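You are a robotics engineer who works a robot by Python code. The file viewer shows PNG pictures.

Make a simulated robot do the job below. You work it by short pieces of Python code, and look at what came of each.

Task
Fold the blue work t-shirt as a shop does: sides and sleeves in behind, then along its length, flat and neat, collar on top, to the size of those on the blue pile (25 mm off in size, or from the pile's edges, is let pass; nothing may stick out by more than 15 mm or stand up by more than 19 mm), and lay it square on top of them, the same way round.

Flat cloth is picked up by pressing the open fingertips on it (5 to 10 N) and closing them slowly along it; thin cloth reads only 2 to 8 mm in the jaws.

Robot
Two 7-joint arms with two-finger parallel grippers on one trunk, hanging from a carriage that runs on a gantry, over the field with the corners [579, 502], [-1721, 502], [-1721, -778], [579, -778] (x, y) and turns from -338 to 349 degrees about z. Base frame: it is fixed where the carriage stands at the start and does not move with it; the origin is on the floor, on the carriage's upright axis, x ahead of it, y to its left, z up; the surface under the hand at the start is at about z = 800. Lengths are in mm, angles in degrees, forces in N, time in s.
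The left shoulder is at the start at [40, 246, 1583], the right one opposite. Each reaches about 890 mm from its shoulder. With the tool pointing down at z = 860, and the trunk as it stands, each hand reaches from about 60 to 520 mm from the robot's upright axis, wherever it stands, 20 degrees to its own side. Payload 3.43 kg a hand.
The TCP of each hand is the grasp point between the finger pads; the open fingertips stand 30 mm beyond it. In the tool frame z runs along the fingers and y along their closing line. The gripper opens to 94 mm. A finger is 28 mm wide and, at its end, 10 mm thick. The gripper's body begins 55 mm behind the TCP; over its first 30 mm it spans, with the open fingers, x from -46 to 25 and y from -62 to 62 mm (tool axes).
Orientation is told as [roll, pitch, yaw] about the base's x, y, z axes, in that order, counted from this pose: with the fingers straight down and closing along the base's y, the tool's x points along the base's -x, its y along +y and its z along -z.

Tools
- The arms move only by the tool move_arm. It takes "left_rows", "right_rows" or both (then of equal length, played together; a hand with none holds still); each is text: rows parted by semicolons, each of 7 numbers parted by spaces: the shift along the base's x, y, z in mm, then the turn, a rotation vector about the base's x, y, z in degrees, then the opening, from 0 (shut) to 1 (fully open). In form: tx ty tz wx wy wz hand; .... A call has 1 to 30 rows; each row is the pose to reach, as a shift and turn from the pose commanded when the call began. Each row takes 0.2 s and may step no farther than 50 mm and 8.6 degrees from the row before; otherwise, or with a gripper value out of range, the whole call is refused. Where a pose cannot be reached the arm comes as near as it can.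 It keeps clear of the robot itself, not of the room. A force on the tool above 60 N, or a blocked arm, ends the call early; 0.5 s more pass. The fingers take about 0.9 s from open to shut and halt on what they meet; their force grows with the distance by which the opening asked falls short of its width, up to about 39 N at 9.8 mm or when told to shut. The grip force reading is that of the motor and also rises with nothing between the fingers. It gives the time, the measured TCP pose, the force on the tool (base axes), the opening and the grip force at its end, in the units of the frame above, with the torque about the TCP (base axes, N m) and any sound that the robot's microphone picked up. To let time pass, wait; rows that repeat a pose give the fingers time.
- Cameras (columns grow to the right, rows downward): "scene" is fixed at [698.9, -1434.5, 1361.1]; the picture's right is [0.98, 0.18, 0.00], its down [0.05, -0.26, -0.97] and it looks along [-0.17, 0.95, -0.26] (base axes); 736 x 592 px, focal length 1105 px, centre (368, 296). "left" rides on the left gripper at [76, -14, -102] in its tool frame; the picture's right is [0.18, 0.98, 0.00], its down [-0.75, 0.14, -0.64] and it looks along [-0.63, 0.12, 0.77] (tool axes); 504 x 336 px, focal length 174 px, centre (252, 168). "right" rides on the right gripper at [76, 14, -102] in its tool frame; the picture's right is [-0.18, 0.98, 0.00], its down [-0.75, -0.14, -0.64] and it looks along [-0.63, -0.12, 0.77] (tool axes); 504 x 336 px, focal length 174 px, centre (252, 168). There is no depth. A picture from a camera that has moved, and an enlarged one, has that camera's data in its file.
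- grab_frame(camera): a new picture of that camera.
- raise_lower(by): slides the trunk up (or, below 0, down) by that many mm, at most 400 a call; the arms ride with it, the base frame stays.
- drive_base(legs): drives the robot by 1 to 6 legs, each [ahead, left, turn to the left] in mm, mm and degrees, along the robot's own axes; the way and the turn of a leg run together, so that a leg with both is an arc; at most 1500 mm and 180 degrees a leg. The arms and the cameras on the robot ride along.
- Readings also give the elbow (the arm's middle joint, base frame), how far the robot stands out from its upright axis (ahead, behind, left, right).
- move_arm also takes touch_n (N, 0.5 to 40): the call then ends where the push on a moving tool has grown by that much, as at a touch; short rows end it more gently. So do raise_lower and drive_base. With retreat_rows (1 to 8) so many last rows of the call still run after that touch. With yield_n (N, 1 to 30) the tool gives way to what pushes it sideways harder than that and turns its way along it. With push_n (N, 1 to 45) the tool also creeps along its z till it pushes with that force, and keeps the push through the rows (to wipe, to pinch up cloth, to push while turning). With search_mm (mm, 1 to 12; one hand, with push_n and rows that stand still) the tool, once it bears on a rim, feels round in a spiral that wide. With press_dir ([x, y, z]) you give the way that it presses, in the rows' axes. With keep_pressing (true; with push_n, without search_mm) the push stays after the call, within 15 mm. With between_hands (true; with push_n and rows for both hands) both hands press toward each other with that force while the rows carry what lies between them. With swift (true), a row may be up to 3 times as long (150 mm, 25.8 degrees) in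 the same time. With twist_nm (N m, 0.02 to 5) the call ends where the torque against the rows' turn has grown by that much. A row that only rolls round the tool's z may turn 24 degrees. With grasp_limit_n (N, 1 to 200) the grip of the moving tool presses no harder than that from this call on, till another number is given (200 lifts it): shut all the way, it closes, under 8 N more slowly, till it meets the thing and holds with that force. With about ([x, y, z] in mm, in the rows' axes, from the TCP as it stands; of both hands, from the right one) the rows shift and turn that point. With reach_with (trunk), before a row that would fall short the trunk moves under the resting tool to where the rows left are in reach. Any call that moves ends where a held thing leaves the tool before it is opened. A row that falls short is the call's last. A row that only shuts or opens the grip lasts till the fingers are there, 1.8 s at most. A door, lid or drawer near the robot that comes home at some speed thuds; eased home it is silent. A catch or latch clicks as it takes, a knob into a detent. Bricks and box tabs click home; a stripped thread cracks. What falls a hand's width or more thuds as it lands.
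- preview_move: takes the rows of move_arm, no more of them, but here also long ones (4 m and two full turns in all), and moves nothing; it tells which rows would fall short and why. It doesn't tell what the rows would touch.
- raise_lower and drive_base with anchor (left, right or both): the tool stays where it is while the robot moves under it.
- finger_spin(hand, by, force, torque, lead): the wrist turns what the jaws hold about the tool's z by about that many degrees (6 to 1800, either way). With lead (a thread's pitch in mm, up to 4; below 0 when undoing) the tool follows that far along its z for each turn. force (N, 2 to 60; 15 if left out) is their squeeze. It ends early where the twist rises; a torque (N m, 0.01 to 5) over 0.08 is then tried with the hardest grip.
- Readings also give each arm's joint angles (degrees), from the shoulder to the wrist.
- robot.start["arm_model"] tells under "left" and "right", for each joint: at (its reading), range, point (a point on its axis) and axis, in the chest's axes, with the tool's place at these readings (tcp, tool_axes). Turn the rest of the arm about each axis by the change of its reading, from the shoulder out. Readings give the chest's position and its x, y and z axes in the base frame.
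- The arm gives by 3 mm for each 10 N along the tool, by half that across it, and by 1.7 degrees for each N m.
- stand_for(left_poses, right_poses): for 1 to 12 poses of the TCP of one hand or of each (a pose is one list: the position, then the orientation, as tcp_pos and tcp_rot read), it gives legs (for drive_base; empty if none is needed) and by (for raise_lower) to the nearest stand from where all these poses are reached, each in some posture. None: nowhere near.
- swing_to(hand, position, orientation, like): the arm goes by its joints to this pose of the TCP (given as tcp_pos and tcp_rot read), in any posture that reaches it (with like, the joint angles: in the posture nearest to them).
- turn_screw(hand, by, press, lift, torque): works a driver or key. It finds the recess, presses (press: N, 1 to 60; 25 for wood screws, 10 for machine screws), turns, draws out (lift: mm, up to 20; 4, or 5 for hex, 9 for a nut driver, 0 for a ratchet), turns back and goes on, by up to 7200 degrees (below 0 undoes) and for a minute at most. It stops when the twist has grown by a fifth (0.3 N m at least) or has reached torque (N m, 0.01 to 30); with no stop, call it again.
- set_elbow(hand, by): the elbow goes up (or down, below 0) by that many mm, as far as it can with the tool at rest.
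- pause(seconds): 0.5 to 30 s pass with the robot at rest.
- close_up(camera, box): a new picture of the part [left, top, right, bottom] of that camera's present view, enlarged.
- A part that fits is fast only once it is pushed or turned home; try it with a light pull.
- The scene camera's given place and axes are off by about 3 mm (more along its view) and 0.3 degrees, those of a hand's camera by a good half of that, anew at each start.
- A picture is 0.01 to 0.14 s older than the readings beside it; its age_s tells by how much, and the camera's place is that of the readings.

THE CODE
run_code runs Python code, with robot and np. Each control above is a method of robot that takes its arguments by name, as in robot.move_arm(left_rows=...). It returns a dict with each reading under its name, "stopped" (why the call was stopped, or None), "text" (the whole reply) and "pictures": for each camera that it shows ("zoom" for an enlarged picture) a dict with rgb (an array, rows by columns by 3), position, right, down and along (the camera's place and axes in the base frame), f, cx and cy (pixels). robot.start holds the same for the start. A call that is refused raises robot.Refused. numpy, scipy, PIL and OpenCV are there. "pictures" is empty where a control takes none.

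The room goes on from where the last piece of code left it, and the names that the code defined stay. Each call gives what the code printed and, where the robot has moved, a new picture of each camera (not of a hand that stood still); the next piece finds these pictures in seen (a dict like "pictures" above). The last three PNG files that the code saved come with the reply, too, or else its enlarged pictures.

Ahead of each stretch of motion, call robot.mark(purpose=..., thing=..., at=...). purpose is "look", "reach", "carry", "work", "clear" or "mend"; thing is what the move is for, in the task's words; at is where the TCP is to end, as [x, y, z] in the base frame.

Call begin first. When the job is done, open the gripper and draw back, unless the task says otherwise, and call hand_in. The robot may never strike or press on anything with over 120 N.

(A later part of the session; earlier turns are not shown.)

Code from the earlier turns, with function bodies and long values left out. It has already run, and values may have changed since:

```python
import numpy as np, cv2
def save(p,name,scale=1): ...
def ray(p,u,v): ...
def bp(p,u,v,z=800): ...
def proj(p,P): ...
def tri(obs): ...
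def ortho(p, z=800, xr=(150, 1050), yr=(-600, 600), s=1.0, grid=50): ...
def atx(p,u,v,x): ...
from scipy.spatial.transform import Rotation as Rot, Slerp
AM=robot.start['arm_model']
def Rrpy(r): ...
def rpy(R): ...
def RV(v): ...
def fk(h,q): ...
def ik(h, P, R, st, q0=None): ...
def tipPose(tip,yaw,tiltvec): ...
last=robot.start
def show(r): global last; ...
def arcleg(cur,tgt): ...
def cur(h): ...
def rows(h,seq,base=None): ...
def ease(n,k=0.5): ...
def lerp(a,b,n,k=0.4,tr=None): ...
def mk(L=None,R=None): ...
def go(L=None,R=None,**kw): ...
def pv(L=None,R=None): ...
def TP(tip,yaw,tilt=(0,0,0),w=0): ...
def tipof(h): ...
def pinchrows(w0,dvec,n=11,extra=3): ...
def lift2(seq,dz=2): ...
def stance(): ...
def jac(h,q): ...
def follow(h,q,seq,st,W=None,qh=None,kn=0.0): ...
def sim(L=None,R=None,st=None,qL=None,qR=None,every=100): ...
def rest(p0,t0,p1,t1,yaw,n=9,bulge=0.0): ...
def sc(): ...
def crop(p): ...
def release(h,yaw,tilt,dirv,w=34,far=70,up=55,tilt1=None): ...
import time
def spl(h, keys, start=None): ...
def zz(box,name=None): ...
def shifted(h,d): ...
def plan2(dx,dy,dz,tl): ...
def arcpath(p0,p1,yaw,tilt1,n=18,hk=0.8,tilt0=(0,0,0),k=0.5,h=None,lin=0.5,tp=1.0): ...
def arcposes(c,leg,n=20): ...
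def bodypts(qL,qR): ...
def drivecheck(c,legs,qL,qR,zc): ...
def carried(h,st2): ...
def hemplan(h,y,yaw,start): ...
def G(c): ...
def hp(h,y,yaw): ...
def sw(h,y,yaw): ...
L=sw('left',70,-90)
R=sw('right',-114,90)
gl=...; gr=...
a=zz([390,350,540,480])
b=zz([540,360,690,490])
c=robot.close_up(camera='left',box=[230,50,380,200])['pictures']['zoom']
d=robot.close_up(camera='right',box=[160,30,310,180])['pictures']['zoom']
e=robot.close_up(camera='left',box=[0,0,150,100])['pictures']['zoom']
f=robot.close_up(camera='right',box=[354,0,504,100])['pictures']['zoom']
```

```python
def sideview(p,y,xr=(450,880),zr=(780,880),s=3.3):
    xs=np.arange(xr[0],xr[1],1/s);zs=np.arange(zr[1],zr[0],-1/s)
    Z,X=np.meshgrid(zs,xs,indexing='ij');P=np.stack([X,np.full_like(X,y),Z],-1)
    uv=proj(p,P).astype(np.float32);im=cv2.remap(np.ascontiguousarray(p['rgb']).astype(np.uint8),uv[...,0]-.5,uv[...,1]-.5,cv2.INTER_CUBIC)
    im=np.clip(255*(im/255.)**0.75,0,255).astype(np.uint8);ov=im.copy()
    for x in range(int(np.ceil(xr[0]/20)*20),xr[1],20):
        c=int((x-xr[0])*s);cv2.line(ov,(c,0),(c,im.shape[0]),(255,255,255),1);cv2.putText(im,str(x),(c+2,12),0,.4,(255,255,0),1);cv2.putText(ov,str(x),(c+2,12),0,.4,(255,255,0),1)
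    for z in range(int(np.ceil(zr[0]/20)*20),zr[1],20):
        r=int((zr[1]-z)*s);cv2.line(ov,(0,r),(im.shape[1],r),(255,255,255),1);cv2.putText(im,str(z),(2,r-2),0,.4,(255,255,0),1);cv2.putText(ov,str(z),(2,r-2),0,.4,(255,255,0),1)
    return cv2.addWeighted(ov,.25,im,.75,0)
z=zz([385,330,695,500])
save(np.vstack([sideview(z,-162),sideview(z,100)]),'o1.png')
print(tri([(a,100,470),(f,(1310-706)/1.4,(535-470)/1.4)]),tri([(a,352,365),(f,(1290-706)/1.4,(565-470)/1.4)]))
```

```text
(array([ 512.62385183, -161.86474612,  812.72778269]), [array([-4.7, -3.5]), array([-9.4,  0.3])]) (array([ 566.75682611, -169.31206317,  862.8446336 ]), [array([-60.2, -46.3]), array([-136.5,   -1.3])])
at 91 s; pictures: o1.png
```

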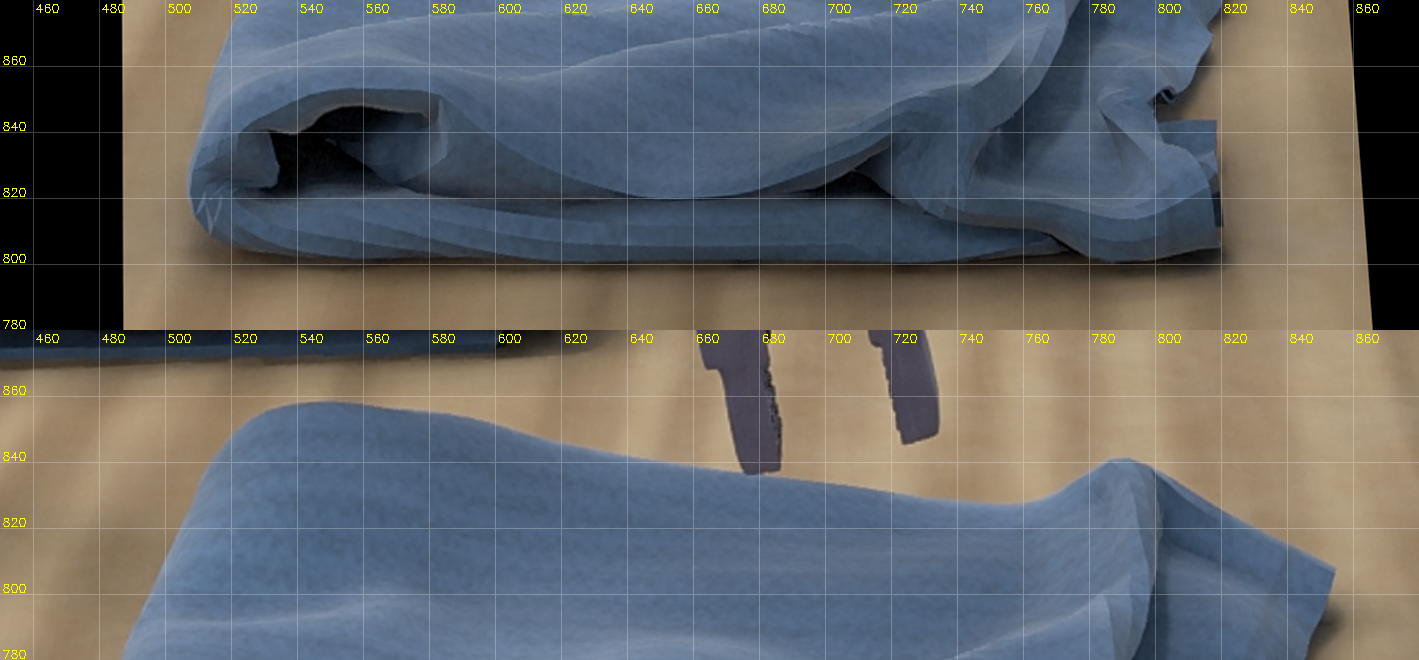

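```python
b0=last['robot x, y, heading'];leg=arcleg(b0,[572,-22,b0[2]+180]);print(leg)
drivecheck(b0,[leg],last['left_joint angles'],last['right_joint angles'],1620)
st4=[575,-22,179.2,1620]
def pickplan(h,y,yaw,start):
    return spl(h,[(10,[470,y,950],yaw,[0,0,0],60),(15,[557,y,875],yaw,[0,0,0],60),(17,[557,y,815],yaw,[0,0,0],60),(21,[540,y,900],yaw,[0,0,0],0),(27,[440,y,1090],yaw,[0,8,0],0),(33,[290,y,1230],yaw,[0,20,0],0),(35,[240,y,1250],yaw,[0,20,0],0)],start=start)
A=pickplan('left',-140,90,carried('left',st4));B=pickplan('right',93,-90,carried('right',st4))
qq={}
for h,S in (('left',A),('right',B)):
    o=follow(h,last[h+'_joint angles'],S,st4);qq[h]=o[-1][0]
    for i in (9,14,16,20,23,26,29,32,34): print(h,S[i][0].round(),o[i][0].round(),o[i][1][3].round())
def carried2(pose,s,st2):
    P,R,w=pose;Rz=RV([0,0,st2[2]-s[2]]);return (Rz@(P-[s[0],s[1],s[3]])+[st2[0],st2[1],st2[3]],Rz@R,w)
for st5 in ([130,455,3.5,1620],[100,420,3.5,1620]):
  print(st5)
  for h,S,y,yaw in (('left',A,580,-86.5),('right',B,347,93.5)):
    T=spl(h,[(6,[660,y+5,1240],yaw,[0,-20,0],0),(10,[600,y,1150],yaw,[0,-25,0],0),(16,[430,y-8,980],yaw,[0,-35,0],0),(22,[290,y-18,875],yaw,[0,-50,0],0),(26,[220,y-22,930],yaw,[0,-45,0],0)],start=carried2(S[-1],st4,st5))
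    o=follow(h,qq[h],T,st5)
    for i in (0,5,9,15,21,25): print(h,T[i][0].round(),o[i][0].round(),o[i][1][3].round())
```

```text
[-0.8169996527125863, -627.7628110856614, 180.0]
base x 172.0 572.0 y -219.0 -16.0
   left_elbow max x [ 424. -225. 1299.] max y 187.0 end [ 424. -225. 1299.]
   left_wrist max x [ 657.   71. 1281.] max y 280.0 end [  87. -109. 1281.]
   left_tip max x [ 703.   71. 1066.] max y 323.0 end [  42. -109. 1066.]
   left_cam max x [ 676.  166. 1195.] max y 335.0 end [  69. -204. 1195.]
   right_elbow max x [ 618.  -23. 1302.] max y 223.0 end [ 415.  223. 1302.]
   right_wrist max x [ 673.  -21. 1282.] max y 282.0 end [  87.   76. 1282.]
   right_tip max x [ 717.   -7. 1067.] max y 326.0 end [  41.   76. 1067.]
   right_cam max x [ 730.    6. 1196.] max y 339.0 end [  68.  171. 1196.]
left [ 470. -140.  980.] [-38.  12. -36. 105.  31. -63. -82.] [ 719. -322. 1342.]
left [ 557. -140.  905.] [-42.   9. -34.  89.  24. -46. -75.] [ 739. -306. 1353.]
left [ 557. -140.  845.] [-36.   5. -32.  72.  18. -38. -71.] [ 707. -283. 1329.]
left [ 540. -140.  930.] [-43.  10. -35.  95.  26. -50. -77.] [ 742. -314. 1356.]
left [ 502. -140. 1024.] [-44.  16. -44. 113.  46. -59. -90.] [ 743. -346. 1366.]
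left [ 444. -140. 1120.] [ -33.   12.  -54.  127.   95.  -64. -135.] [ 698. -316. 1327.]
left [ 376. -140. 1199.] [ -28.  -10.  -43.  138.  117.  -52. -181.] [ 668. -191. 1318.]
left [ 300. -140. 1258.] [ -16.  -25.  -33.  141.  122.  -44. -204.] [ 589. -110. 1324.]
left [ 250. -140. 1278.] [  -4.  -33.  -23.  135.  124.  -42. -213.] [ 527.  -74. 1340.]
right [470.  93. 980.] [-20.  31. -57. 105.   2. -69. -31.] [ 627.  378. 1330.]
right [557.  93. 905.] [-18.  29. -71.  89.  15. -55. -30.] [ 629.  363. 1323.]
right [557.  93. 845.] [-16.  22. -69.  73.  11. -46. -28.] [ 620.  325. 1305.]
right [540.  93. 930.] [-18.  31. -70.  95.  14. -59. -30.] [ 626.  375. 1328.]
right [ 502.   93. 1024.] [-12.  39. -80. 114.  29. -71. -37.] [ 593.  414. 1343.]
right [ 444.   93. 1120.] [ 11.  44. -99. 131.  41. -86. -35.] [ 493.  436. 1357.]
right [ 376.   93. 1199.] [ 23.  45. -98. 140.  38. -96. -33.] [ 441.  442. 1377.]
right [ 300.   93. 1258.] [  27.   42.  -87.  142.   43. -104.  -46.] [ 414.  430. 1379.]
right [ 250.   93. 1278.] [  27.   37.  -77.  138.   51. -109.  -61.] [ 404.  407. 1367.]
[130, 455, 3.5, 1620]
left [ 504.  595. 1278.] [   6.  -34.  -15.  124.  122.  -46. -212.] [ 225.  510. 1349.]
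left [ 650.  585. 1268.] [  28.  -30.   -5.   89.  109.  -61. -191.] [ 328.  542. 1375.]
left [ 587.  580. 1177.] [   0.  -23.  -17.  102.   75.  -63. -155.] [ 195.  566. 1311.]
left [ 413.  572. 1005.] [ -37.  -21.   -7.   99.   12.  -26. -113.] [  -3.  568. 1351.]
left [267. 562. 894.] [ -39.  -14.   -3.   66.    1.   22. -102.] [ -23.  610. 1345.]
left [199. 558. 951.] [ -56.  -15.   -6.   84.    1.   15. -104.] [ -92.  600. 1410.]
right [ 517.  362. 1278.] [  26.   32.  -67.  130.   58. -111.  -77.] [ 336.   64. 1353.]
right [ 650.  352. 1268.] [  26.   16.  -47.  104.   63. -107. -106.] [ 355.  149. 1332.]
right [ 587.  347. 1177.] [   5.   10.  -40.  108.   67.  -83. -116.] [ 239.  177. 1286.]
right [ 413.  339. 1005.] [-34.   2. -26. 100.  29. -30. -94.] [  20.  202. 1323.]
right [267. 329. 894.] [-37.  -1. -27.  64.  31.  19. -79.] [   5.  220. 1332.]
right [199. 325. 951.] [-51.   4. -30.  82.  34.  12. -83.] [ -60.  189. 1385.]
[100, 420, 3.5, 1620]
left [ 482.  568. 1278.] [   8.  -34.  -12.  123.  122.  -47. -213.] [ 205.  477. 1350.]
left [ 650.  585. 1268.] [  33.  -27.    0.   83.  106.  -64. -191.] [ 324.  528. 1383.]
left [ 587.  580. 1177.] [   6.  -26.   -7.   99.   70.  -63. -160.] [ 194.  520. 1321.]
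left [ 413.  572. 1005.] [ -31.  -33.   11.   99.    1.  -30. -124.] [  13.  483. 1358.]
left [267. 562. 894.] [ -35.  -21.   17.   68.  -19.   16. -116.] [ -29.  546. 1342.]
left [199. 558. 951.] [ -52.  -26.   15.   87.  -21.    8. -117.] [ -89.  512. 1406.]
right [ 495.  336. 1278.] [  26.   30.  -67.  128.   58. -111.  -77.] [ 311.   39. 1351.]
right [ 650.  352. 1268.] [  29.    9.  -45.   95.   60. -104. -106.] [ 341.  159. 1336.]
right [ 587.  347. 1177.] [  10.    5.  -41.  100.   62.  -82. -111.] [ 237.  170. 1290.]
right [ 413.  339. 1005.] [-25.   3. -34.  95.  36. -34. -92.] [  33.  168. 1303.]
right [267. 329. 894.] [-30.  -1. -36.  60.  40.  13. -74.] [   6.  192. 1315.]
right [199. 325. 951.] [-44.   5. -40.  80.  43.   6. -79.] [ -61.  153. 1358.]
at 91 s; pictures: none, as the robot has not moved
```

```python
def follow2(h,q,seq,st):
    q=np.array(q,float);out=[];rg=np.array(AM[h]['range'],float)
    Rb=RV([0,0,st[2]]);c=np.array([st[0],st[1],st[3]])
    for (P,R,w) in seq:
        Pl=Rb.T@(P-c);Rl=Rb.T@R
        for it in range(5):
            p,r,J=jac(h,q);e=np.r_[Pl-p,200*cv2.Rodrigues(Rl@r.T)[0].ravel()]
            free=np.ones(7,bool)
            for _ in range(3):
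                Jf=J*free;dq=np.degrees(Jf.T@np.linalg.solve(Jf@Jf.T+4*np.eye(6),e))*(0.5 if it==0 else 1)
                bad=free&(((q<=rg[:,0]+2.01)&(dq<0))|((q>=rg[:,1]-2.01)&(dq>0)))
                if not bad.any():break
                free&=~bad
            q=np.clip(q+dq,rg[:,0]+2,rg[:,1]-2)
        p,r,pts=fk(h,q);err=np.linalg.norm(np.r_[Pl-p,200*cv2.Rodrigues(Rl@r.T)[0].ravel()])
        out.append((q.copy(),pts@Rb.T+c,err))
    return out
def pickplan(h,y,yaw,start,tl):
    return spl(h,[(10,[470,y,950],yaw,[0,0,0],60),(15,[557,y,875],yaw,[0,0,0],60),(17,[557,y,815],yaw,[0,0,0],60),(21,[530,y,900],yaw,[0,0,0],0),(27,[380,y,1080],yaw,[0,tl*.4,0],0),(33,[200,y,1205],yaw,[0,tl,0],0),(35,[150,y,1230],yaw,[0,tl,0],0)],start=start)
for tl in (5,15):
  st5=[110,455,3.5,1620];print('tl',tl)
  for h,y0,yw,y,yaw in (('left',-138,90,576,-86.5),('right',84,-90,354,93.5)):
    S=pickplan(h,y0,yw,carried(h,st4),tl);o=follow2(h,last[h+'_joint angles'],S,st4)
    for i in (14,23,26,29,32,34): print(h,S[i][0].round(),o[i][0].round(),o[i][1][3].round(),round(o[i][2],1))
    T=spl(h,[(6,[660,y+5,1225],yaw,[0,-20,0],0),(10,[600,y,1150],yaw,[0,-25,0],0),(16,[430,y-8,980],yaw,[0,-35,0],0),(22,[290,y-18,875],yaw,[0,-50,0],0),(26,[220,y-22,930],yaw,[0,-45,0],0)],start=carried2(S[-1],st4,st5))
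    o=follow2(h,o[-1][0],T,st5)
    for i in (5,9,15,21,25): print('   ',T[i][0].round(),o[i][0].round(),o[i][1][3].round(),round(o[i][2],1))
```

```text
tl 5
left [ 557. -138.  905.] [-42.   9. -35.  88.  24. -46. -75.] [ 738. -307. 1352.] 0.0
left [ 468. -138. 1020.] [-37.  16. -43. 112.  43. -68. -87.] [ 713. -346. 1343.] 0.0
left [ 381. -138. 1110.] [ -7.  31. -68. 123.  64. -93. -83.] [ 556. -417. 1315.] 0.0
left [ 292. -138. 1180.] [   7.   30.  -63.  126.   59. -109.  -81.] [ 480. -413. 1317.] 0.0
left [ 203. -138. 1235.] [  -3.    6.  -25.  123.    5. -113.  -68.] [ 519. -289. 1281.] 2.6
left [ 153. -138. 1260.] [   0.   33.  -39.  121.   45. -113.  -77.] [ 503. -434. 1325.] 177.9
    [ 650.  581. 1253.] [ 17.  -1. -20.  99.  -7. -96. -63.] [ 265.  694. 1306.] 0.0
    [ 587.  576. 1177.] [  7.  11. -31. 105.  -3. -83. -54.] [ 197.  753. 1289.] 0.0
    [ 413.  568. 1005.] [  4.  29. -78.  95.  41. -51. -45.] [ 156.  844. 1311.] 0.0
    [267. 558. 894.] [ -9.  12. -90.  52.  64. -18. -34.] [  82.  739. 1286.] 0.0
    [199. 554. 951.] [-14.  20. -95.  74.  72. -24. -47.] [  50.  786. 1301.] 0.0
right [557.  84. 905.] [-17.  28. -73.  88.  15. -56. -28.] [ 622.  359. 1319.] 0.0
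right [ 468.   84. 1020.] [-18.  34. -61. 113.   6. -74. -30.] [ 617.  392. 1334.] 0.0
right [ 381.   84. 1110.] [-24.  23. -39. 125.  -3. -91. -43.] [ 646.  338. 1318.] 0.0
right [ 292.   84. 1180.] [ -16.   10.  -30.  126.   -3. -105.  -56.] [ 604.  270. 1289.] 0.0
right [ 203.   84. 1235.] [   1.    9.  -32.  121.   14. -113.  -70.] [ 508.  261. 1283.] 5.8
right [ 153.   84. 1260.] [  -3.   12.  -35.  121.   23. -113.  -76.] [ 528.  279. 1284.] 108.6
    [ 650.  359. 1253.] [ 15.   2. -18. 103.  -7. -98. -65.] [ 279.  217. 1300.] 0.0
    [ 587.  354. 1177.] [  4.  15. -29. 109.  -3. -84. -55.] [ 217.  144. 1291.] 0.0
    [ 413.  346. 1005.] [  8.  33. -86.  97.  47. -55. -45.] [ 217.   57. 1322.] 0.0
    [267. 336. 894.] [ -7.  13. -97.  51.  69. -26. -33.] [ 122.  163. 1286.] 0.0
    [199. 332. 951.] [ -11.   21. -102.   72.   80.  -31.  -46.] [ 101.  114. 1300.] 0.0
tl 15
left [ 557. -138.  905.] [-42.   9. -35.  88.  24. -46. -75.] [ 738. -307. 1352.] 0.0
left [ 469. -138. 1020.] [-38.  16. -43. 112.  44. -64. -88.] [ 719. -345. 1347.] 0.0
left [ 383. -138. 1110.] [  2.  32. -82. 123.  82. -91. -88.] [ 513. -422. 1318.] 0.0
left [ 295. -138. 1179.] [  19.   35.  -83.  128.   74. -103.  -79.] [ 429. -436. 1343.] 0.0
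left [ 208. -138. 1234.] [  27.   32.  -74.  124.   73. -111.  -85.] [ 385. -420. 1354.] 0.0
left [ 158. -138. 1259.] [  22.   26.  -57.  120.   60. -113.  -89.] [ 394. -388. 1333.] 0.0
    [ 650.  581. 1253.] [  26.    4.  -40.   94.   60.  -99. -110.] [ 304.  718. 1325.] 0.0
    [ 587.  576. 1177.] [   7.   -0.  -35.  100.   59.  -79. -115.] [ 202.  689. 1287.] 0.0
    [ 413.  568. 1005.] [-30.  -4. -23.  97.  24. -31. -96.] [  -6.  659. 1313.] 0.0
    [267. 558. 894.] [-34.  -4. -24.  65.  23.  18. -83.] [ -29.  658. 1325.] 0.0
    [199. 554. 951.] [-49.  -0. -27.  84.  25.  10. -87.] [-102.  674. 1378.] 0.0
right [557.  84. 905.] [-17.  28. -73.  88.  15. -56. -28.] [ 622.  359. 1319.] 0.0
right [ 469.   84. 1020.] [-14.  36. -68. 113.  13. -73. -31.] [ 601.  400. 1335.] 0.0
right [ 383.   84. 1110.] [-17.  31. -51. 126.   7. -87. -40.] [ 611.  379. 1326.] 0.0
right [ 295.   84. 1179.] [-12.  22. -41. 129.   6. -98. -51.] [ 585.  333. 1301.] 0.0
right [ 208.   84. 1234.] [  -2.   14.  -34.  126.    5. -104.  -60.] [ 526.  287. 1286.] 0.0
right [ 158.   84. 1259.] [   5.    8.  -30.  121.    5. -108.  -65.] [ 485.  256. 1286.] 0.0
    [ 650.  359. 1253.] [ 15.   4. -22. 103.   5. -98. -72.] [ 282.  208. 1301.] 0.0
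    [ 587.  354. 1177.] [  4.  14. -31. 109.   8. -84. -64.] [ 216.  147. 1290.] 0.0
    [ 413.  346. 1005.] [ -1.  30. -74.  97.  46. -50. -54.] [ 176.   67. 1312.] 0.0
    [267. 336. 894.] [-13.  13. -84.  53.  66. -16. -40.] [  97.  164. 1290.] 0.0
    [199. 332. 951.] [-19.  21. -88.  74.  74. -22. -51.] [  66.  111. 1310.] 0.0
at 91 s; pictures: none, as the robot has not moved
```

```python
robot.mark(purpose='reach',thing='blue work t-shirt, both ends of the cross fold',at=[557,-138,845])
show(robot.raise_lower(by=146))
b0=last['robot x, y, heading'];leg=arcleg(b0,[568,-26,b0[2]+180]);leg[2]=180.0
r=show(robot.drive_base(legs=[leg]))
L=spl('left',[(9,[440,-136,985],90,[0,0,0],56),(14,[550,-138,900],90,[0,0,0],56),(16,[557,-138,884],90,[0,0,0],56)])
R=spl('right',[(9,[440,84,985],-90,[0,0,0],56),(14,[550,84,900],-90,[0,0,0],56),(16,[557,84,884],-90,[0,0,0],56)])
sim(L,R);pv(L,R)
```

```text
t 93.6 stopped None base [172.4, -15.9, -0.8] chest [169.1, -16.0, 1619.5]
  left [693.1, 70.0, 1094.1] [11.9, 0.0, -90.3] F [-0.2, 0.3, 1.4] w 30.4 g 0.1 q [13.2, -5.2, -23.0, 77.8, 26.0, -80.1, -91.9] el [317.0, 185.0, 1299.0]
  right [694.2, -114.8, 1094.7] [-12.1, 0.1, 90.2] F [-0.8, 0.8, -0.3] w 30.2 g 0.1 q [15.9, 1.4, -22.7, 77.9, -17.3, -80.4, -51.4] el [326.0, -261.0, 1301.0]
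t 101.3 stopped None base [570.4, -34.2, 177.4] chest [569.0, -32.5, 1619.5]
  left [42.8, -104.3, 1094.8] [11.9, 0.0, 88.1] F [-0.2, -0.1, 0.7] w 30.4 g 0.1 q [13.2, -5.1, -23.1, 77.9, 26.0, -80.2, -91.9] el [416.0, -230.0, 1299.0]
  right [46.7, 80.4, 1095.3] [-12.1, 0.1, -91.4] F [1.9, 0.6, 0.6] w 30.2 g 0.1 q [15.9, 1.4, -22.6, 77.9, -17.3, -80.5, -51.4] el [419.0, 216.0, 1301.0]
left end q [-41.  12. -40.  90.  27. -47. -70.] margin [ 24.  22. 102.  32.  42.  30.  81.] max x elbow/J5/J6 [723. 611. 557.] elbow end [ 721. -334. 1352.] min elbow z 1280.0
right end q [-16.  31. -75.  91.  14. -57. -28.] margin [ 45.  26.  72.  31.  66.  30. 122.] max x elbow/J5/J6 [638. 587. 557.] elbow end [ 622.  362. 1324.] min elbow z 1281.0
every row is in reach
at 101 s; pictures: scene, right, left
```

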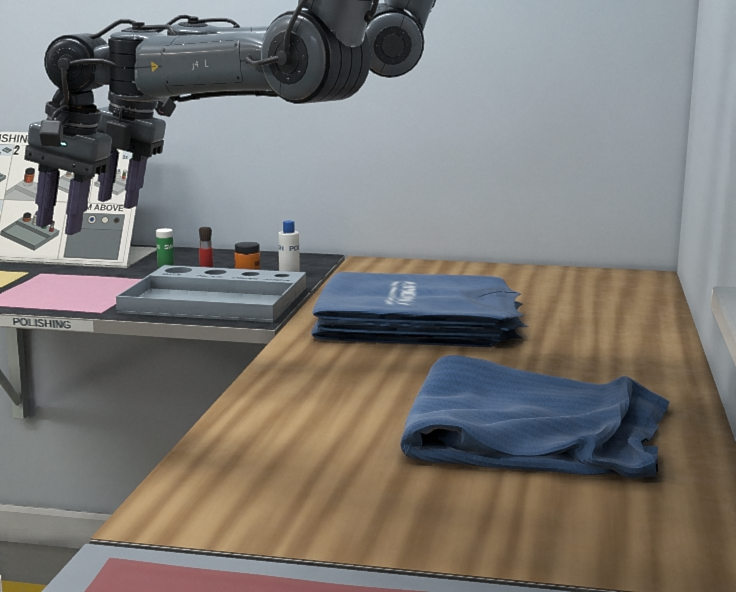

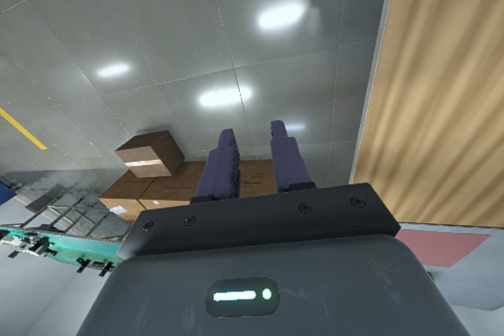

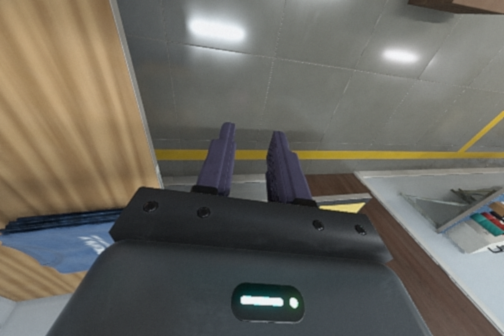

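```python
viewL=seen['left']
r=go(L,R)
gl,gr=G('left'),G('right')
save(np.hstack([ortho(gr,850,xr=(470,700),yr=(-20,170),s=3),ortho(gl,848,xr=(470,700),yr=(-220,-30),s=3)]),'o2.png')
c=robot.close_up(camera='left',box=[150,60,350,200])['pictures']['zoom'];d=robot.close_up(camera='right',box=[150,60,350,200])['pictures']['zoom']
save(np.hstack([c['rgb'],d['rgb']]),'o1.png',1.4)
```

```text
Traceback (most recent call last):
  File "code46", line 3, in <module>
    r=go(L,R)
  File "code8", line 20, in go
    def go(L=None,R=None,**kw): return show(robot.move_arm(**mk(L,R),**kw))
                                            ~~~~~~~~~~~~~~^^^^^^^^^^^^^^^^
Refused: row 1 steps farther than a row can; nothing moved
at 101 s; pictures: scene
```

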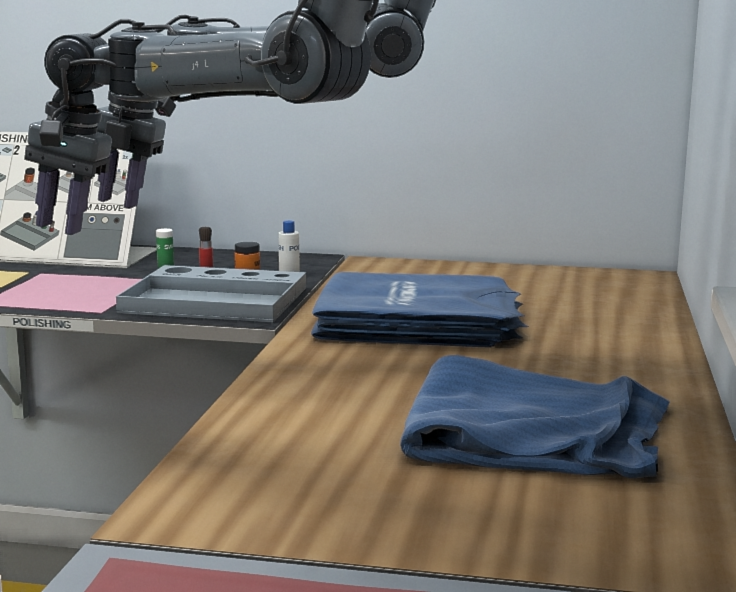

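```python
def rp(h,y,yaw): return spl(h,[(2,list(tipof(h)+[50,0,-6]),yaw,[0,10,0],34),(11,[440,y,985],yaw,[0,0,0],56),(16,[550,y,900],yaw,[0,0,0],56),(18,[557,y,884],yaw,[0,0,0],56)])
L=rp('left',-138,90);R=rp('right',84,-90)
def steps(h,S):
    P=np.array([cur(h)[0]]+[s[0] for s in S]);Rs=[cur(h)[1]]+[s[1] for s in S]
    return np.linalg.norm(np.diff(P,axis=0),axis=1).max().round(1),max(np.degrees(Rot.from_matrix(a@b.T).magnitude()) for a,b in zip(Rs[1:],Rs[:-1])).round(1)
print(steps('left',L),steps('right',R));sim(L,R)
r=go(L,R)
gl,gr=G('left'),G('right')
save(np.hstack([ortho(gr,850,xr=(470,700),yr=(-20,170),s=3),ortho(gl,848,xr=(470,700),yr=(-220,-30),s=3)]),'o2.png')
c=robot.close_up(camera='left',box=[150,60,350,200])['pictures']['zoom'];d=robot.close_up(camera='right',box=[150,60,350,200])['pictures']['zoom']
save(np.hstack([c['rgb'],d['rgb']]),'o1.png',1.4)
```

```text
(np.float64(45.2), np.float64(1.3)) (np.float64(44.3), np.float64(1.3))
left end q [-42.  11. -40.  90.  27. -47. -71.] margin [ 24.  19. 103.  33.  43.  29.  81.] max x elbow/J5/J6 [725. 611. 557.] elbow end [ 722. -332. 1352.] min elbow z 1280.0
right end q [-16.  31. -75.  91.  14. -57. -28.] margin [ 45.  25.  72.  32.  65.  29. 120.] max x elbow/J5/J6 [638. 587. 557.] elbow end [ 622.  362. 1324.] min elbow z 1281.0
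t 105.4 stopped None base [570.5, -34.1, 177.4] chest [569.0, -32.3, 1619.5]
  left [556.5, -138.2, 914.0] [0.0, 0.0, 90.0] F [-1.2, -0.6, 1.3] w 55.6 g 0.0 q [-41.4, 11.7, -40.0, 89.8, 27.0, -47.1, -70.0] el [721.0, -334.0, 1352.0]
  right [557.6, 84.4, 914.1] [-0.1, -0.2, -90.2] F [-0.1, 0.0, 1.7] w 54.2 g 0.1 q [-16.4, 31.4, -74.6, 91.5, 14.6, -56.3, -27.7] el [624.0, 363.0, 1325.0]
at 105 s; pictures: scene, right, left, o2.png, o1.png
```

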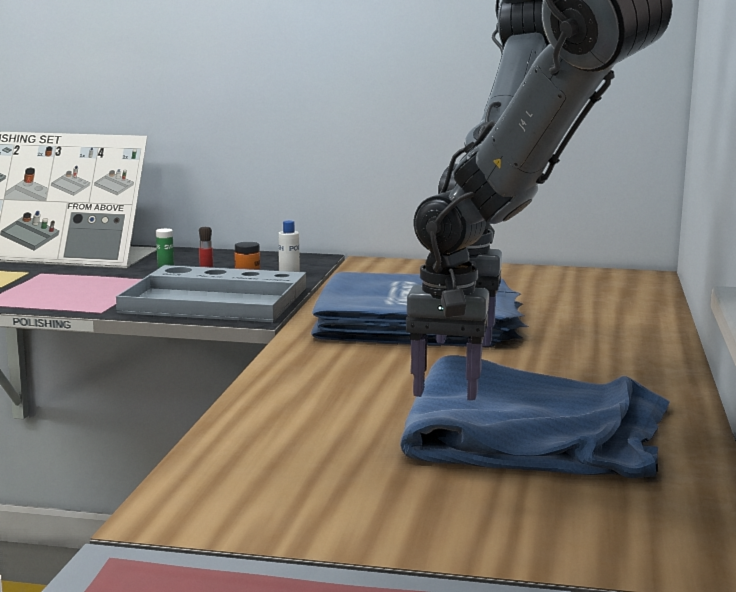

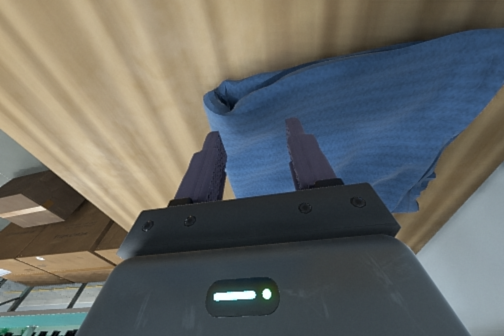

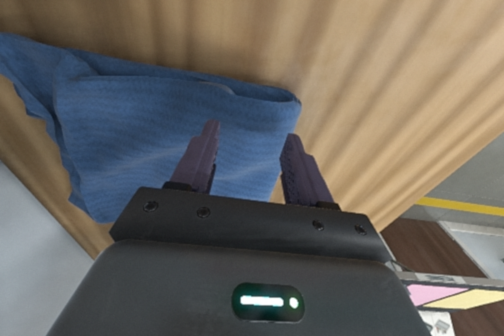

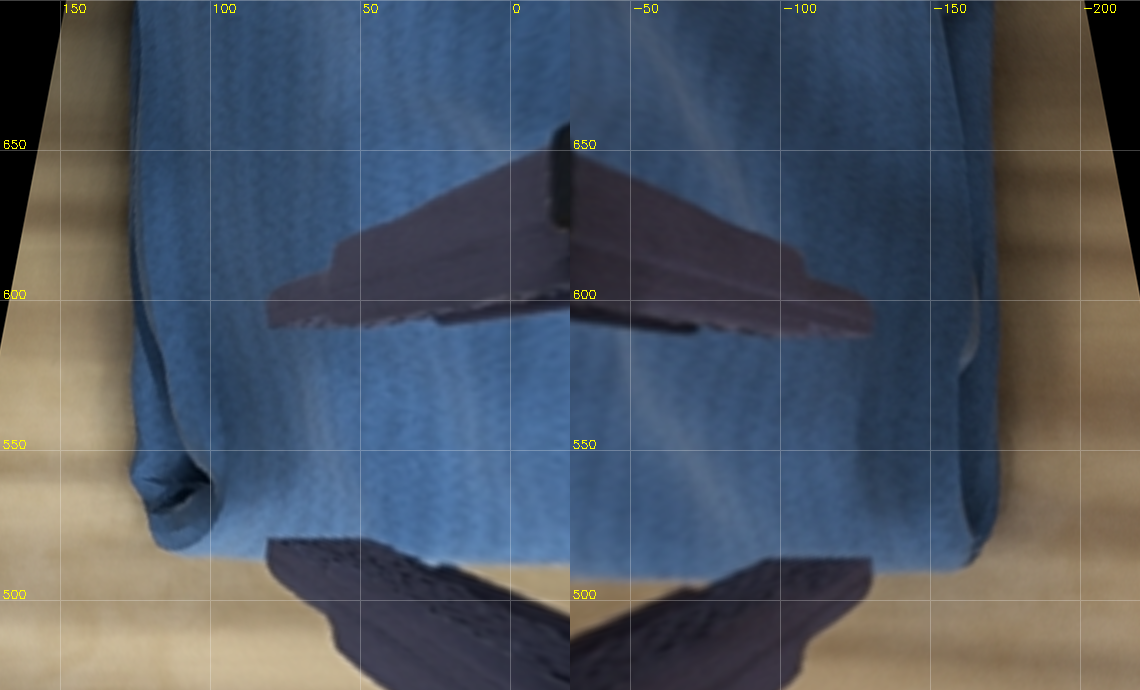

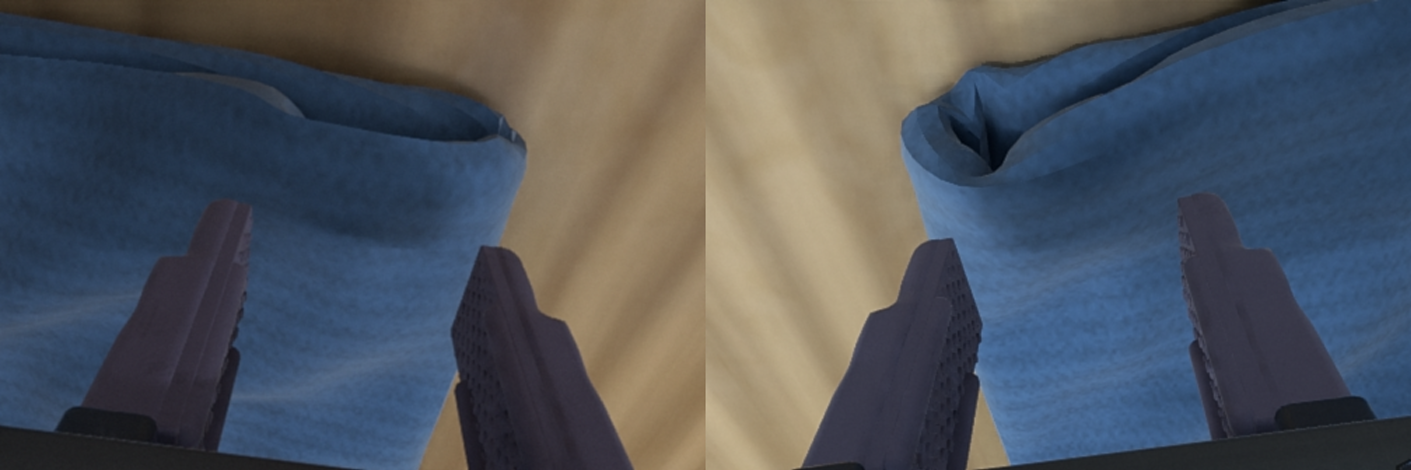

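```python
robot.mark(purpose='reach',thing='blue work t-shirt, both ends of the cross fold',at=[557,-137,842])
zs_=(872,858,846,836,828,822,818)
r=go([TP([557,-137,z],90,w=54) for z in zs_],[TP([557,82,z],-90,w=54) for z in zs_])
r=go([TP([557,-137,z],90,w=54) for z in (815,813,812,812,812)],[TP([557,82,z],-90,w=54) for z in (816,815,815,815,815)],push_n=6.5)
a=zz([385,370,535,490]);save(a,'o1.png')
c=robot.close_up(camera='left',box=[150,60,350,200])['pictures']['zoom'];d=robot.close_up(camera='right',box=[150,60,350,200])['pictures']['zoom']
save(np.hstack([c['rgb'],d['rgb']]),'o2.png',1.4)
```

```text
t 107.4 stopped None base [570.5, -34.1, 177.4] chest [569.1, -32.3, 1619.5]
  left [557.4, -136.1, 848.3] [0.1, 0.1, 90.0] F [0.9, -0.6, 1.7] w 54.4 g 0.1 q [-34.4, 6.8, -37.9, 72.2, 20.4, -38.7, -65.2] el [689.0, -305.0, 1326.0]
  right [556.5, 81.5, 848.1] [-0.1, 0.3, -89.7] F [1.1, 1.8, 2.4] w 54.2 g 0.0 q [-14.2, 23.2, -73.2, 73.6, 10.9, -47.3, -26.3] el [614.0, 318.0, 1304.0]
t 108.6 stopped None base [570.5, -34.1, 177.4] chest [569.1, -32.3, 1619.6]
  left [557.3, -136.7, 842.7] [0.0, 0.1, 90.0] F [2.7, -0.5, 4.1] w 54.4 g 0.1 q [-33.7, 6.4, -37.7, 70.5, 19.7, -37.9, -64.7] el [685.0, -302.0, 1324.0]
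  right [557.3, 82.0, 843.4] [-0.1, -0.2, -90.2] F [0.6, 1.8, 1.8] w 54.2 g 0.0 q [-14.3, 22.8, -72.7, 72.3, 10.3, -45.9, -25.7] el [615.0, 316.0, 1303.0]
at 109 s; pictures: scene, right, left, o1.png, o2.png
```

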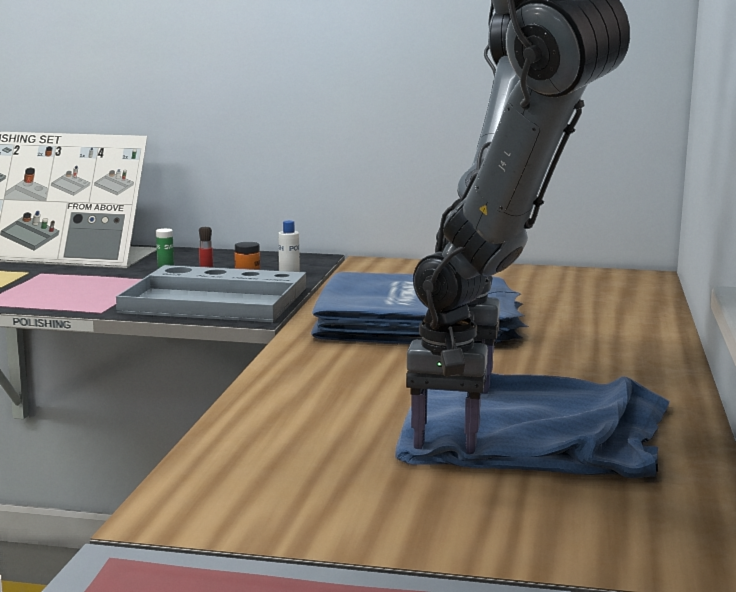

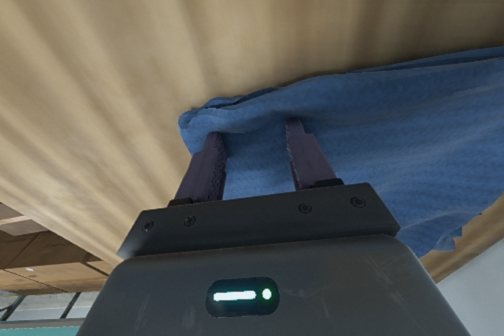

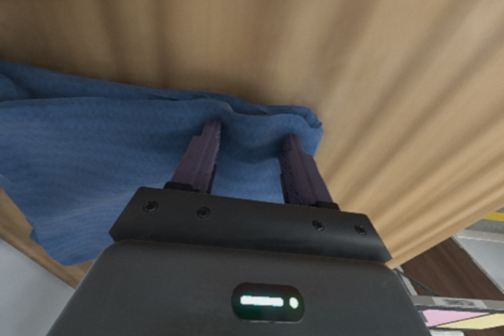

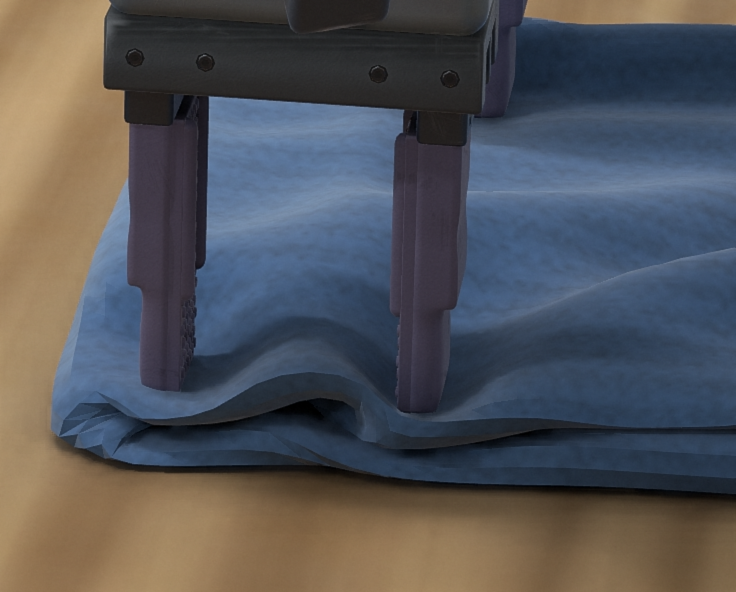

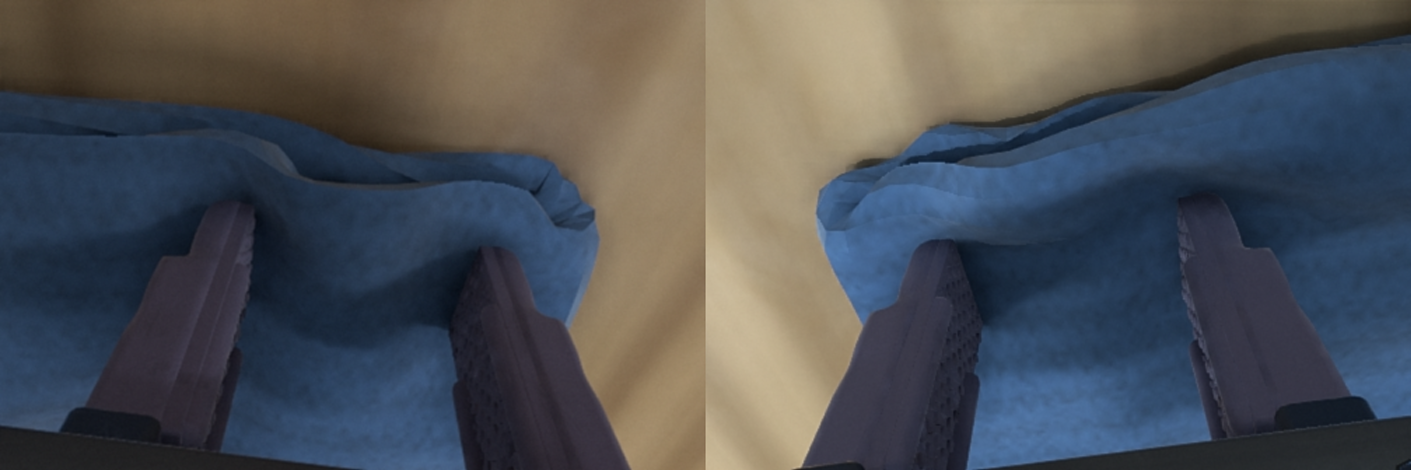

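```python
def closerows(w0,dz,n=12,extra=1):
    out=['0 0 %.2f 0 0 0 %.4f'%(dz*min(1,i/2),w0*(1-max(0,i-1)/n)/94) for i in range(1,n+2)]
    return '; '.join(out+[out[-1]]*extra)
r=show(robot.move_arm(left_rows=closerows(54,-0.5),right_rows=closerows(54,-2.5),grasp_limit_n=18))
a=zz([385,370,535,490]);save(a,'o1.png')
c=robot.close_up(camera='left',box=[150,60,350,200])['pictures']['zoom'];d=robot.close_up(camera='right',box=[150,60,350,200])['pictures']['zoom']
save(np.hstack([c['rgb'],d['rgb']]),'o2.png',1.4)
```

```text
t 113.9 stopped None base [570.5, -34.1, 177.4] chest [569.1, -32.3, 1619.5]
  left [557.6, -137.2, 842.5] [0.0, -0.3, 90.1] F [0.2, 0.0, 5.1] w 7.4 g 24.4 q [-33.9, 6.6, -37.4, 70.7, 19.1, -37.6, -64.3] el [686.0, -304.0, 1324.0]
  right [556.9, 81.9, 841.7] [0.2, -0.3, -90.0] F [0.7, -0.2, 4.7] w 9.4 g 16.7 q [-14.2, 22.6, -72.3, 71.9, 9.5, -45.6, -25.7] el [614.0, 315.0, 1303.0]
at 117 s; pictures: scene, right, left, o1.png, o2.png
```

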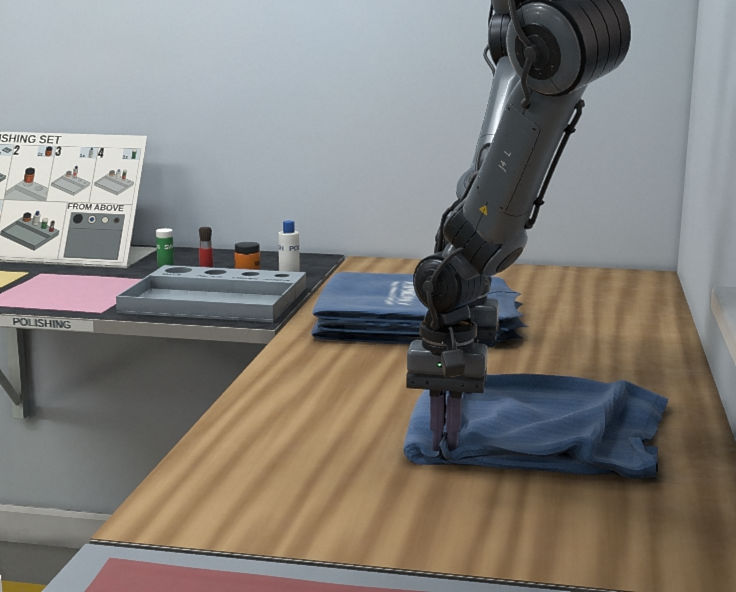

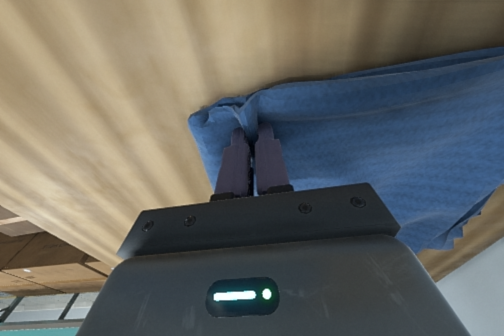

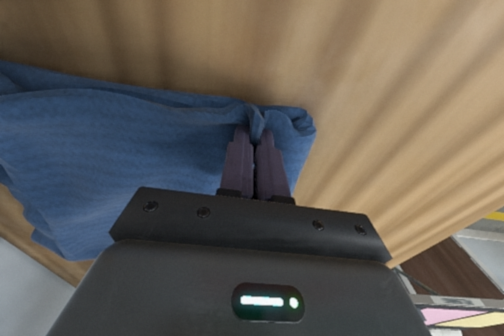

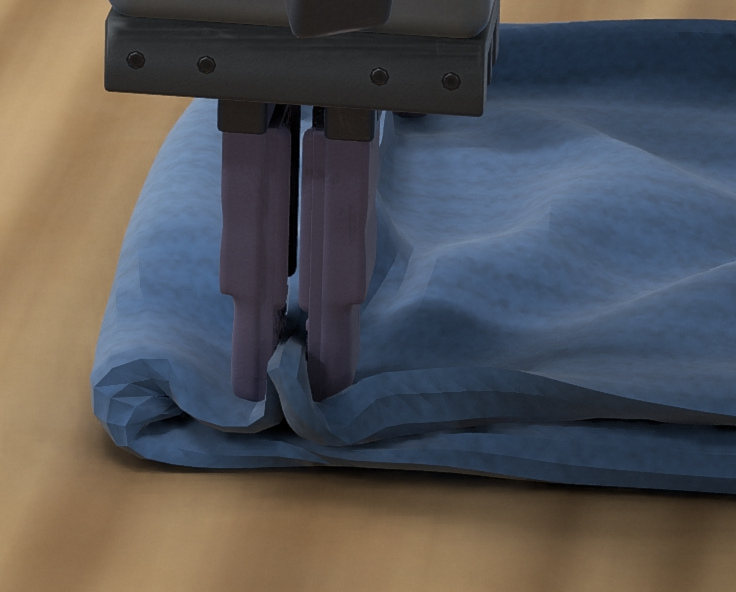

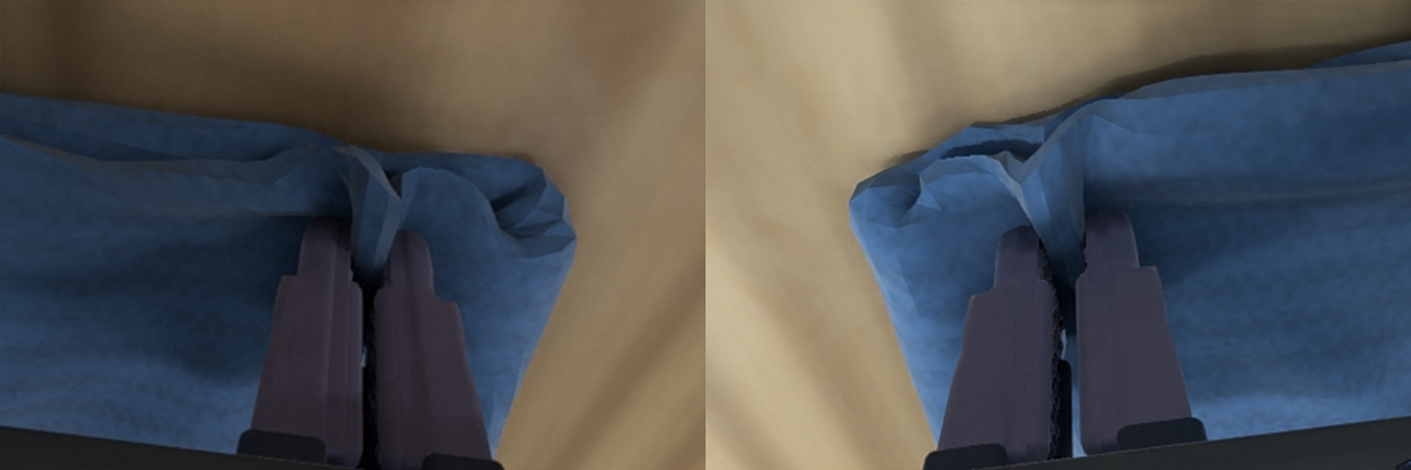

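```python
def lp(h,y0,y1,yaw): return [(P,R_,0) for P,R_,w in spl(h,[(2,[556,y0,828],yaw,[0,0,0],0),(7,[540,y0,910],yaw,[0,1,0],0),(15,[430,(y0+y1)/2,1070],yaw,[0,7,0],0),(22,[290,y1,1180],yaw,[0,15,0],0),(27,[215,y1,1222],yaw,[0,18,0],0),(29,[207,y1,1226],yaw,[0,18,0],0)])]
L=lp('left',-137,-141,90);R=lp('right',82,86,-90)
print(steps('left',L),steps('right',R));sim(L,R)
if 'every row' in pv(L,R):
    robot.mark(purpose='carry',thing='blue work t-shirt',at=list(L[-1][0]))
    r=go(L,R)
    time.sleep(1.5)
    a=zz([60,40,400,420]);save(a,'o1.png',1.4)
```

```text
(np.float64(26.8), np.float64(1.1)) (np.float64(26.8), np.float64(1.1))
left end q [   0.  -28.  -20.  126.  126.  -48. -209.] margin [ 24.  -5.  88.  13. -42.  47. -37.] max x elbow/J5/J6 [723. 604. 557.] elbow end [ 494. -105. 1327.] min elbow z 1303.0
right end q [   8.   26.  -51.  131.   31. -106.  -67.] margin [ 50.  47.  66.   9.  53.   9. 105.] max x elbow/J5/J6 [620. 583. 556.] elbow end [ 483.  343. 1309.] min elbow z 1305.0
every row is in reach
t 128.5 stopped None base [570.5, -34.1, 177.4] chest [569.1, -32.3, 1619.3]
  left [215.4, -141.0, 1253.4] [17.9, 0.5, 90.1] F [0.4, 1.2, 1.3] w 7.0 g 23.0 q [-1.4, 22.7, -39.2, 133.1, 12.7, -105.1, -55.9] el [498.0, -388.0, 1299.0]
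  right [217.0, 86.0, 1253.2] [-18.2, 0.3, -90.0] F [1.0, 1.1, -0.9] w 7.6 g 20.2 q [7.5, 25.9, -50.9, 130.6, 29.9, -105.2, -66.2] el [484.0, 344.0, 1309.0]
at 129 s; pictures: scene, right, left, o1.png
```

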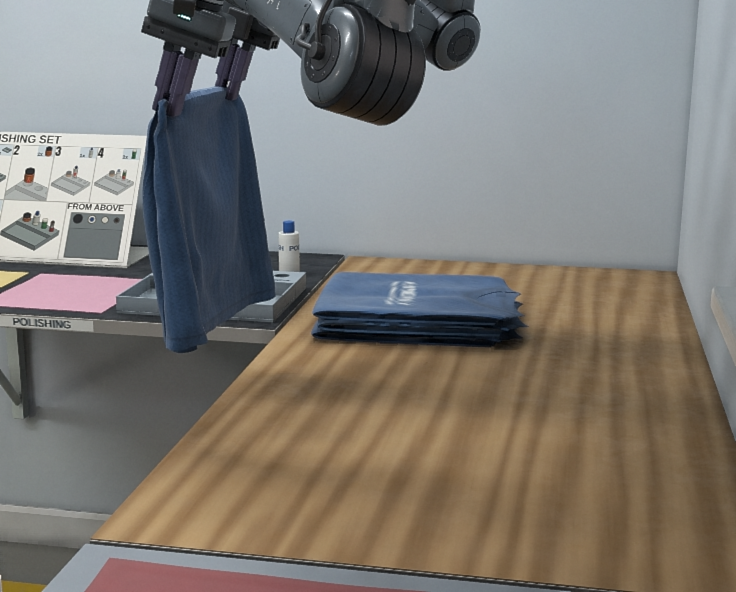

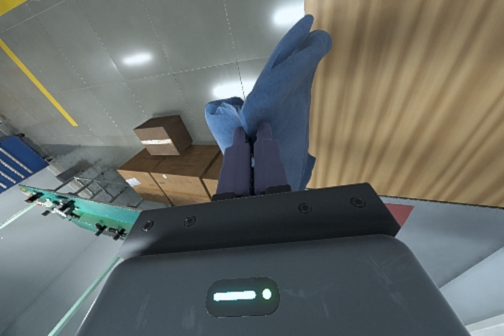

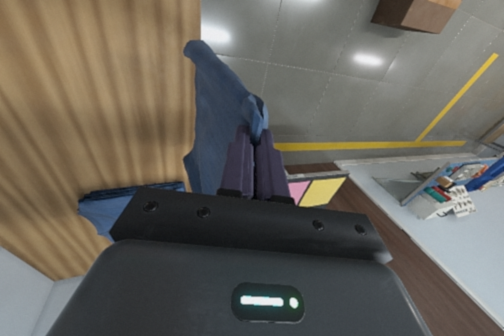

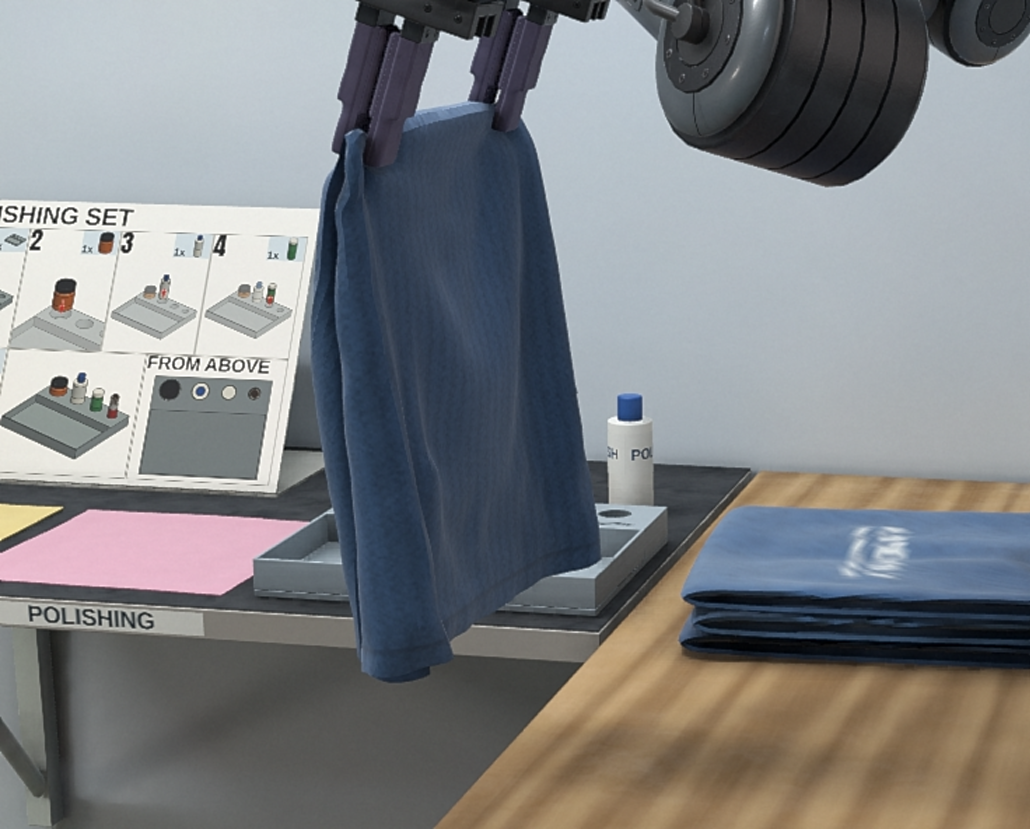

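```python
gl,gr,gs=G('left'),G('right'),G('scene')
c=robot.close_up(camera='left',box=[150,20,330,200])['pictures']['zoom'];d=robot.close_up(camera='right',box=[180,0,370,200])['pictures']['zoom']
def br(im,g=0.7): return np.clip(255*(im/255.)**g,0,255).astype(np.uint8)
save(br(np.hstack([c['rgb'],d['rgb']])),'o2.png',1.5)
a=zz([130,230,290,365]);b=zz([125,70,285,205]);save(br(np.hstack([a['rgb'],b['rgb']])),'o1.png')
print(tri([(gs,167,348),(gl,192,45)]),tri([(gs,274,296),(gr,330,38)]),tri([(gs,198,343),(gl,186,160)]))
```

```text
(array([ 224.10404627, -171.48955218,  936.96218565]), [array([11.4, -0.5]), array([ 7.3, -1.9])]) (array([269.20834792, 117.22991992, 929.98371055]), [array([-0.8,  0. ]), array([ 0.8, -0.4])]) (array([210.16595114, 110.60007962, 878.80786986]), [array([ 37.1, -15.1]), array([ 16.7, -10.7])])
at 129 s; pictures: o2.png, o1.png
```

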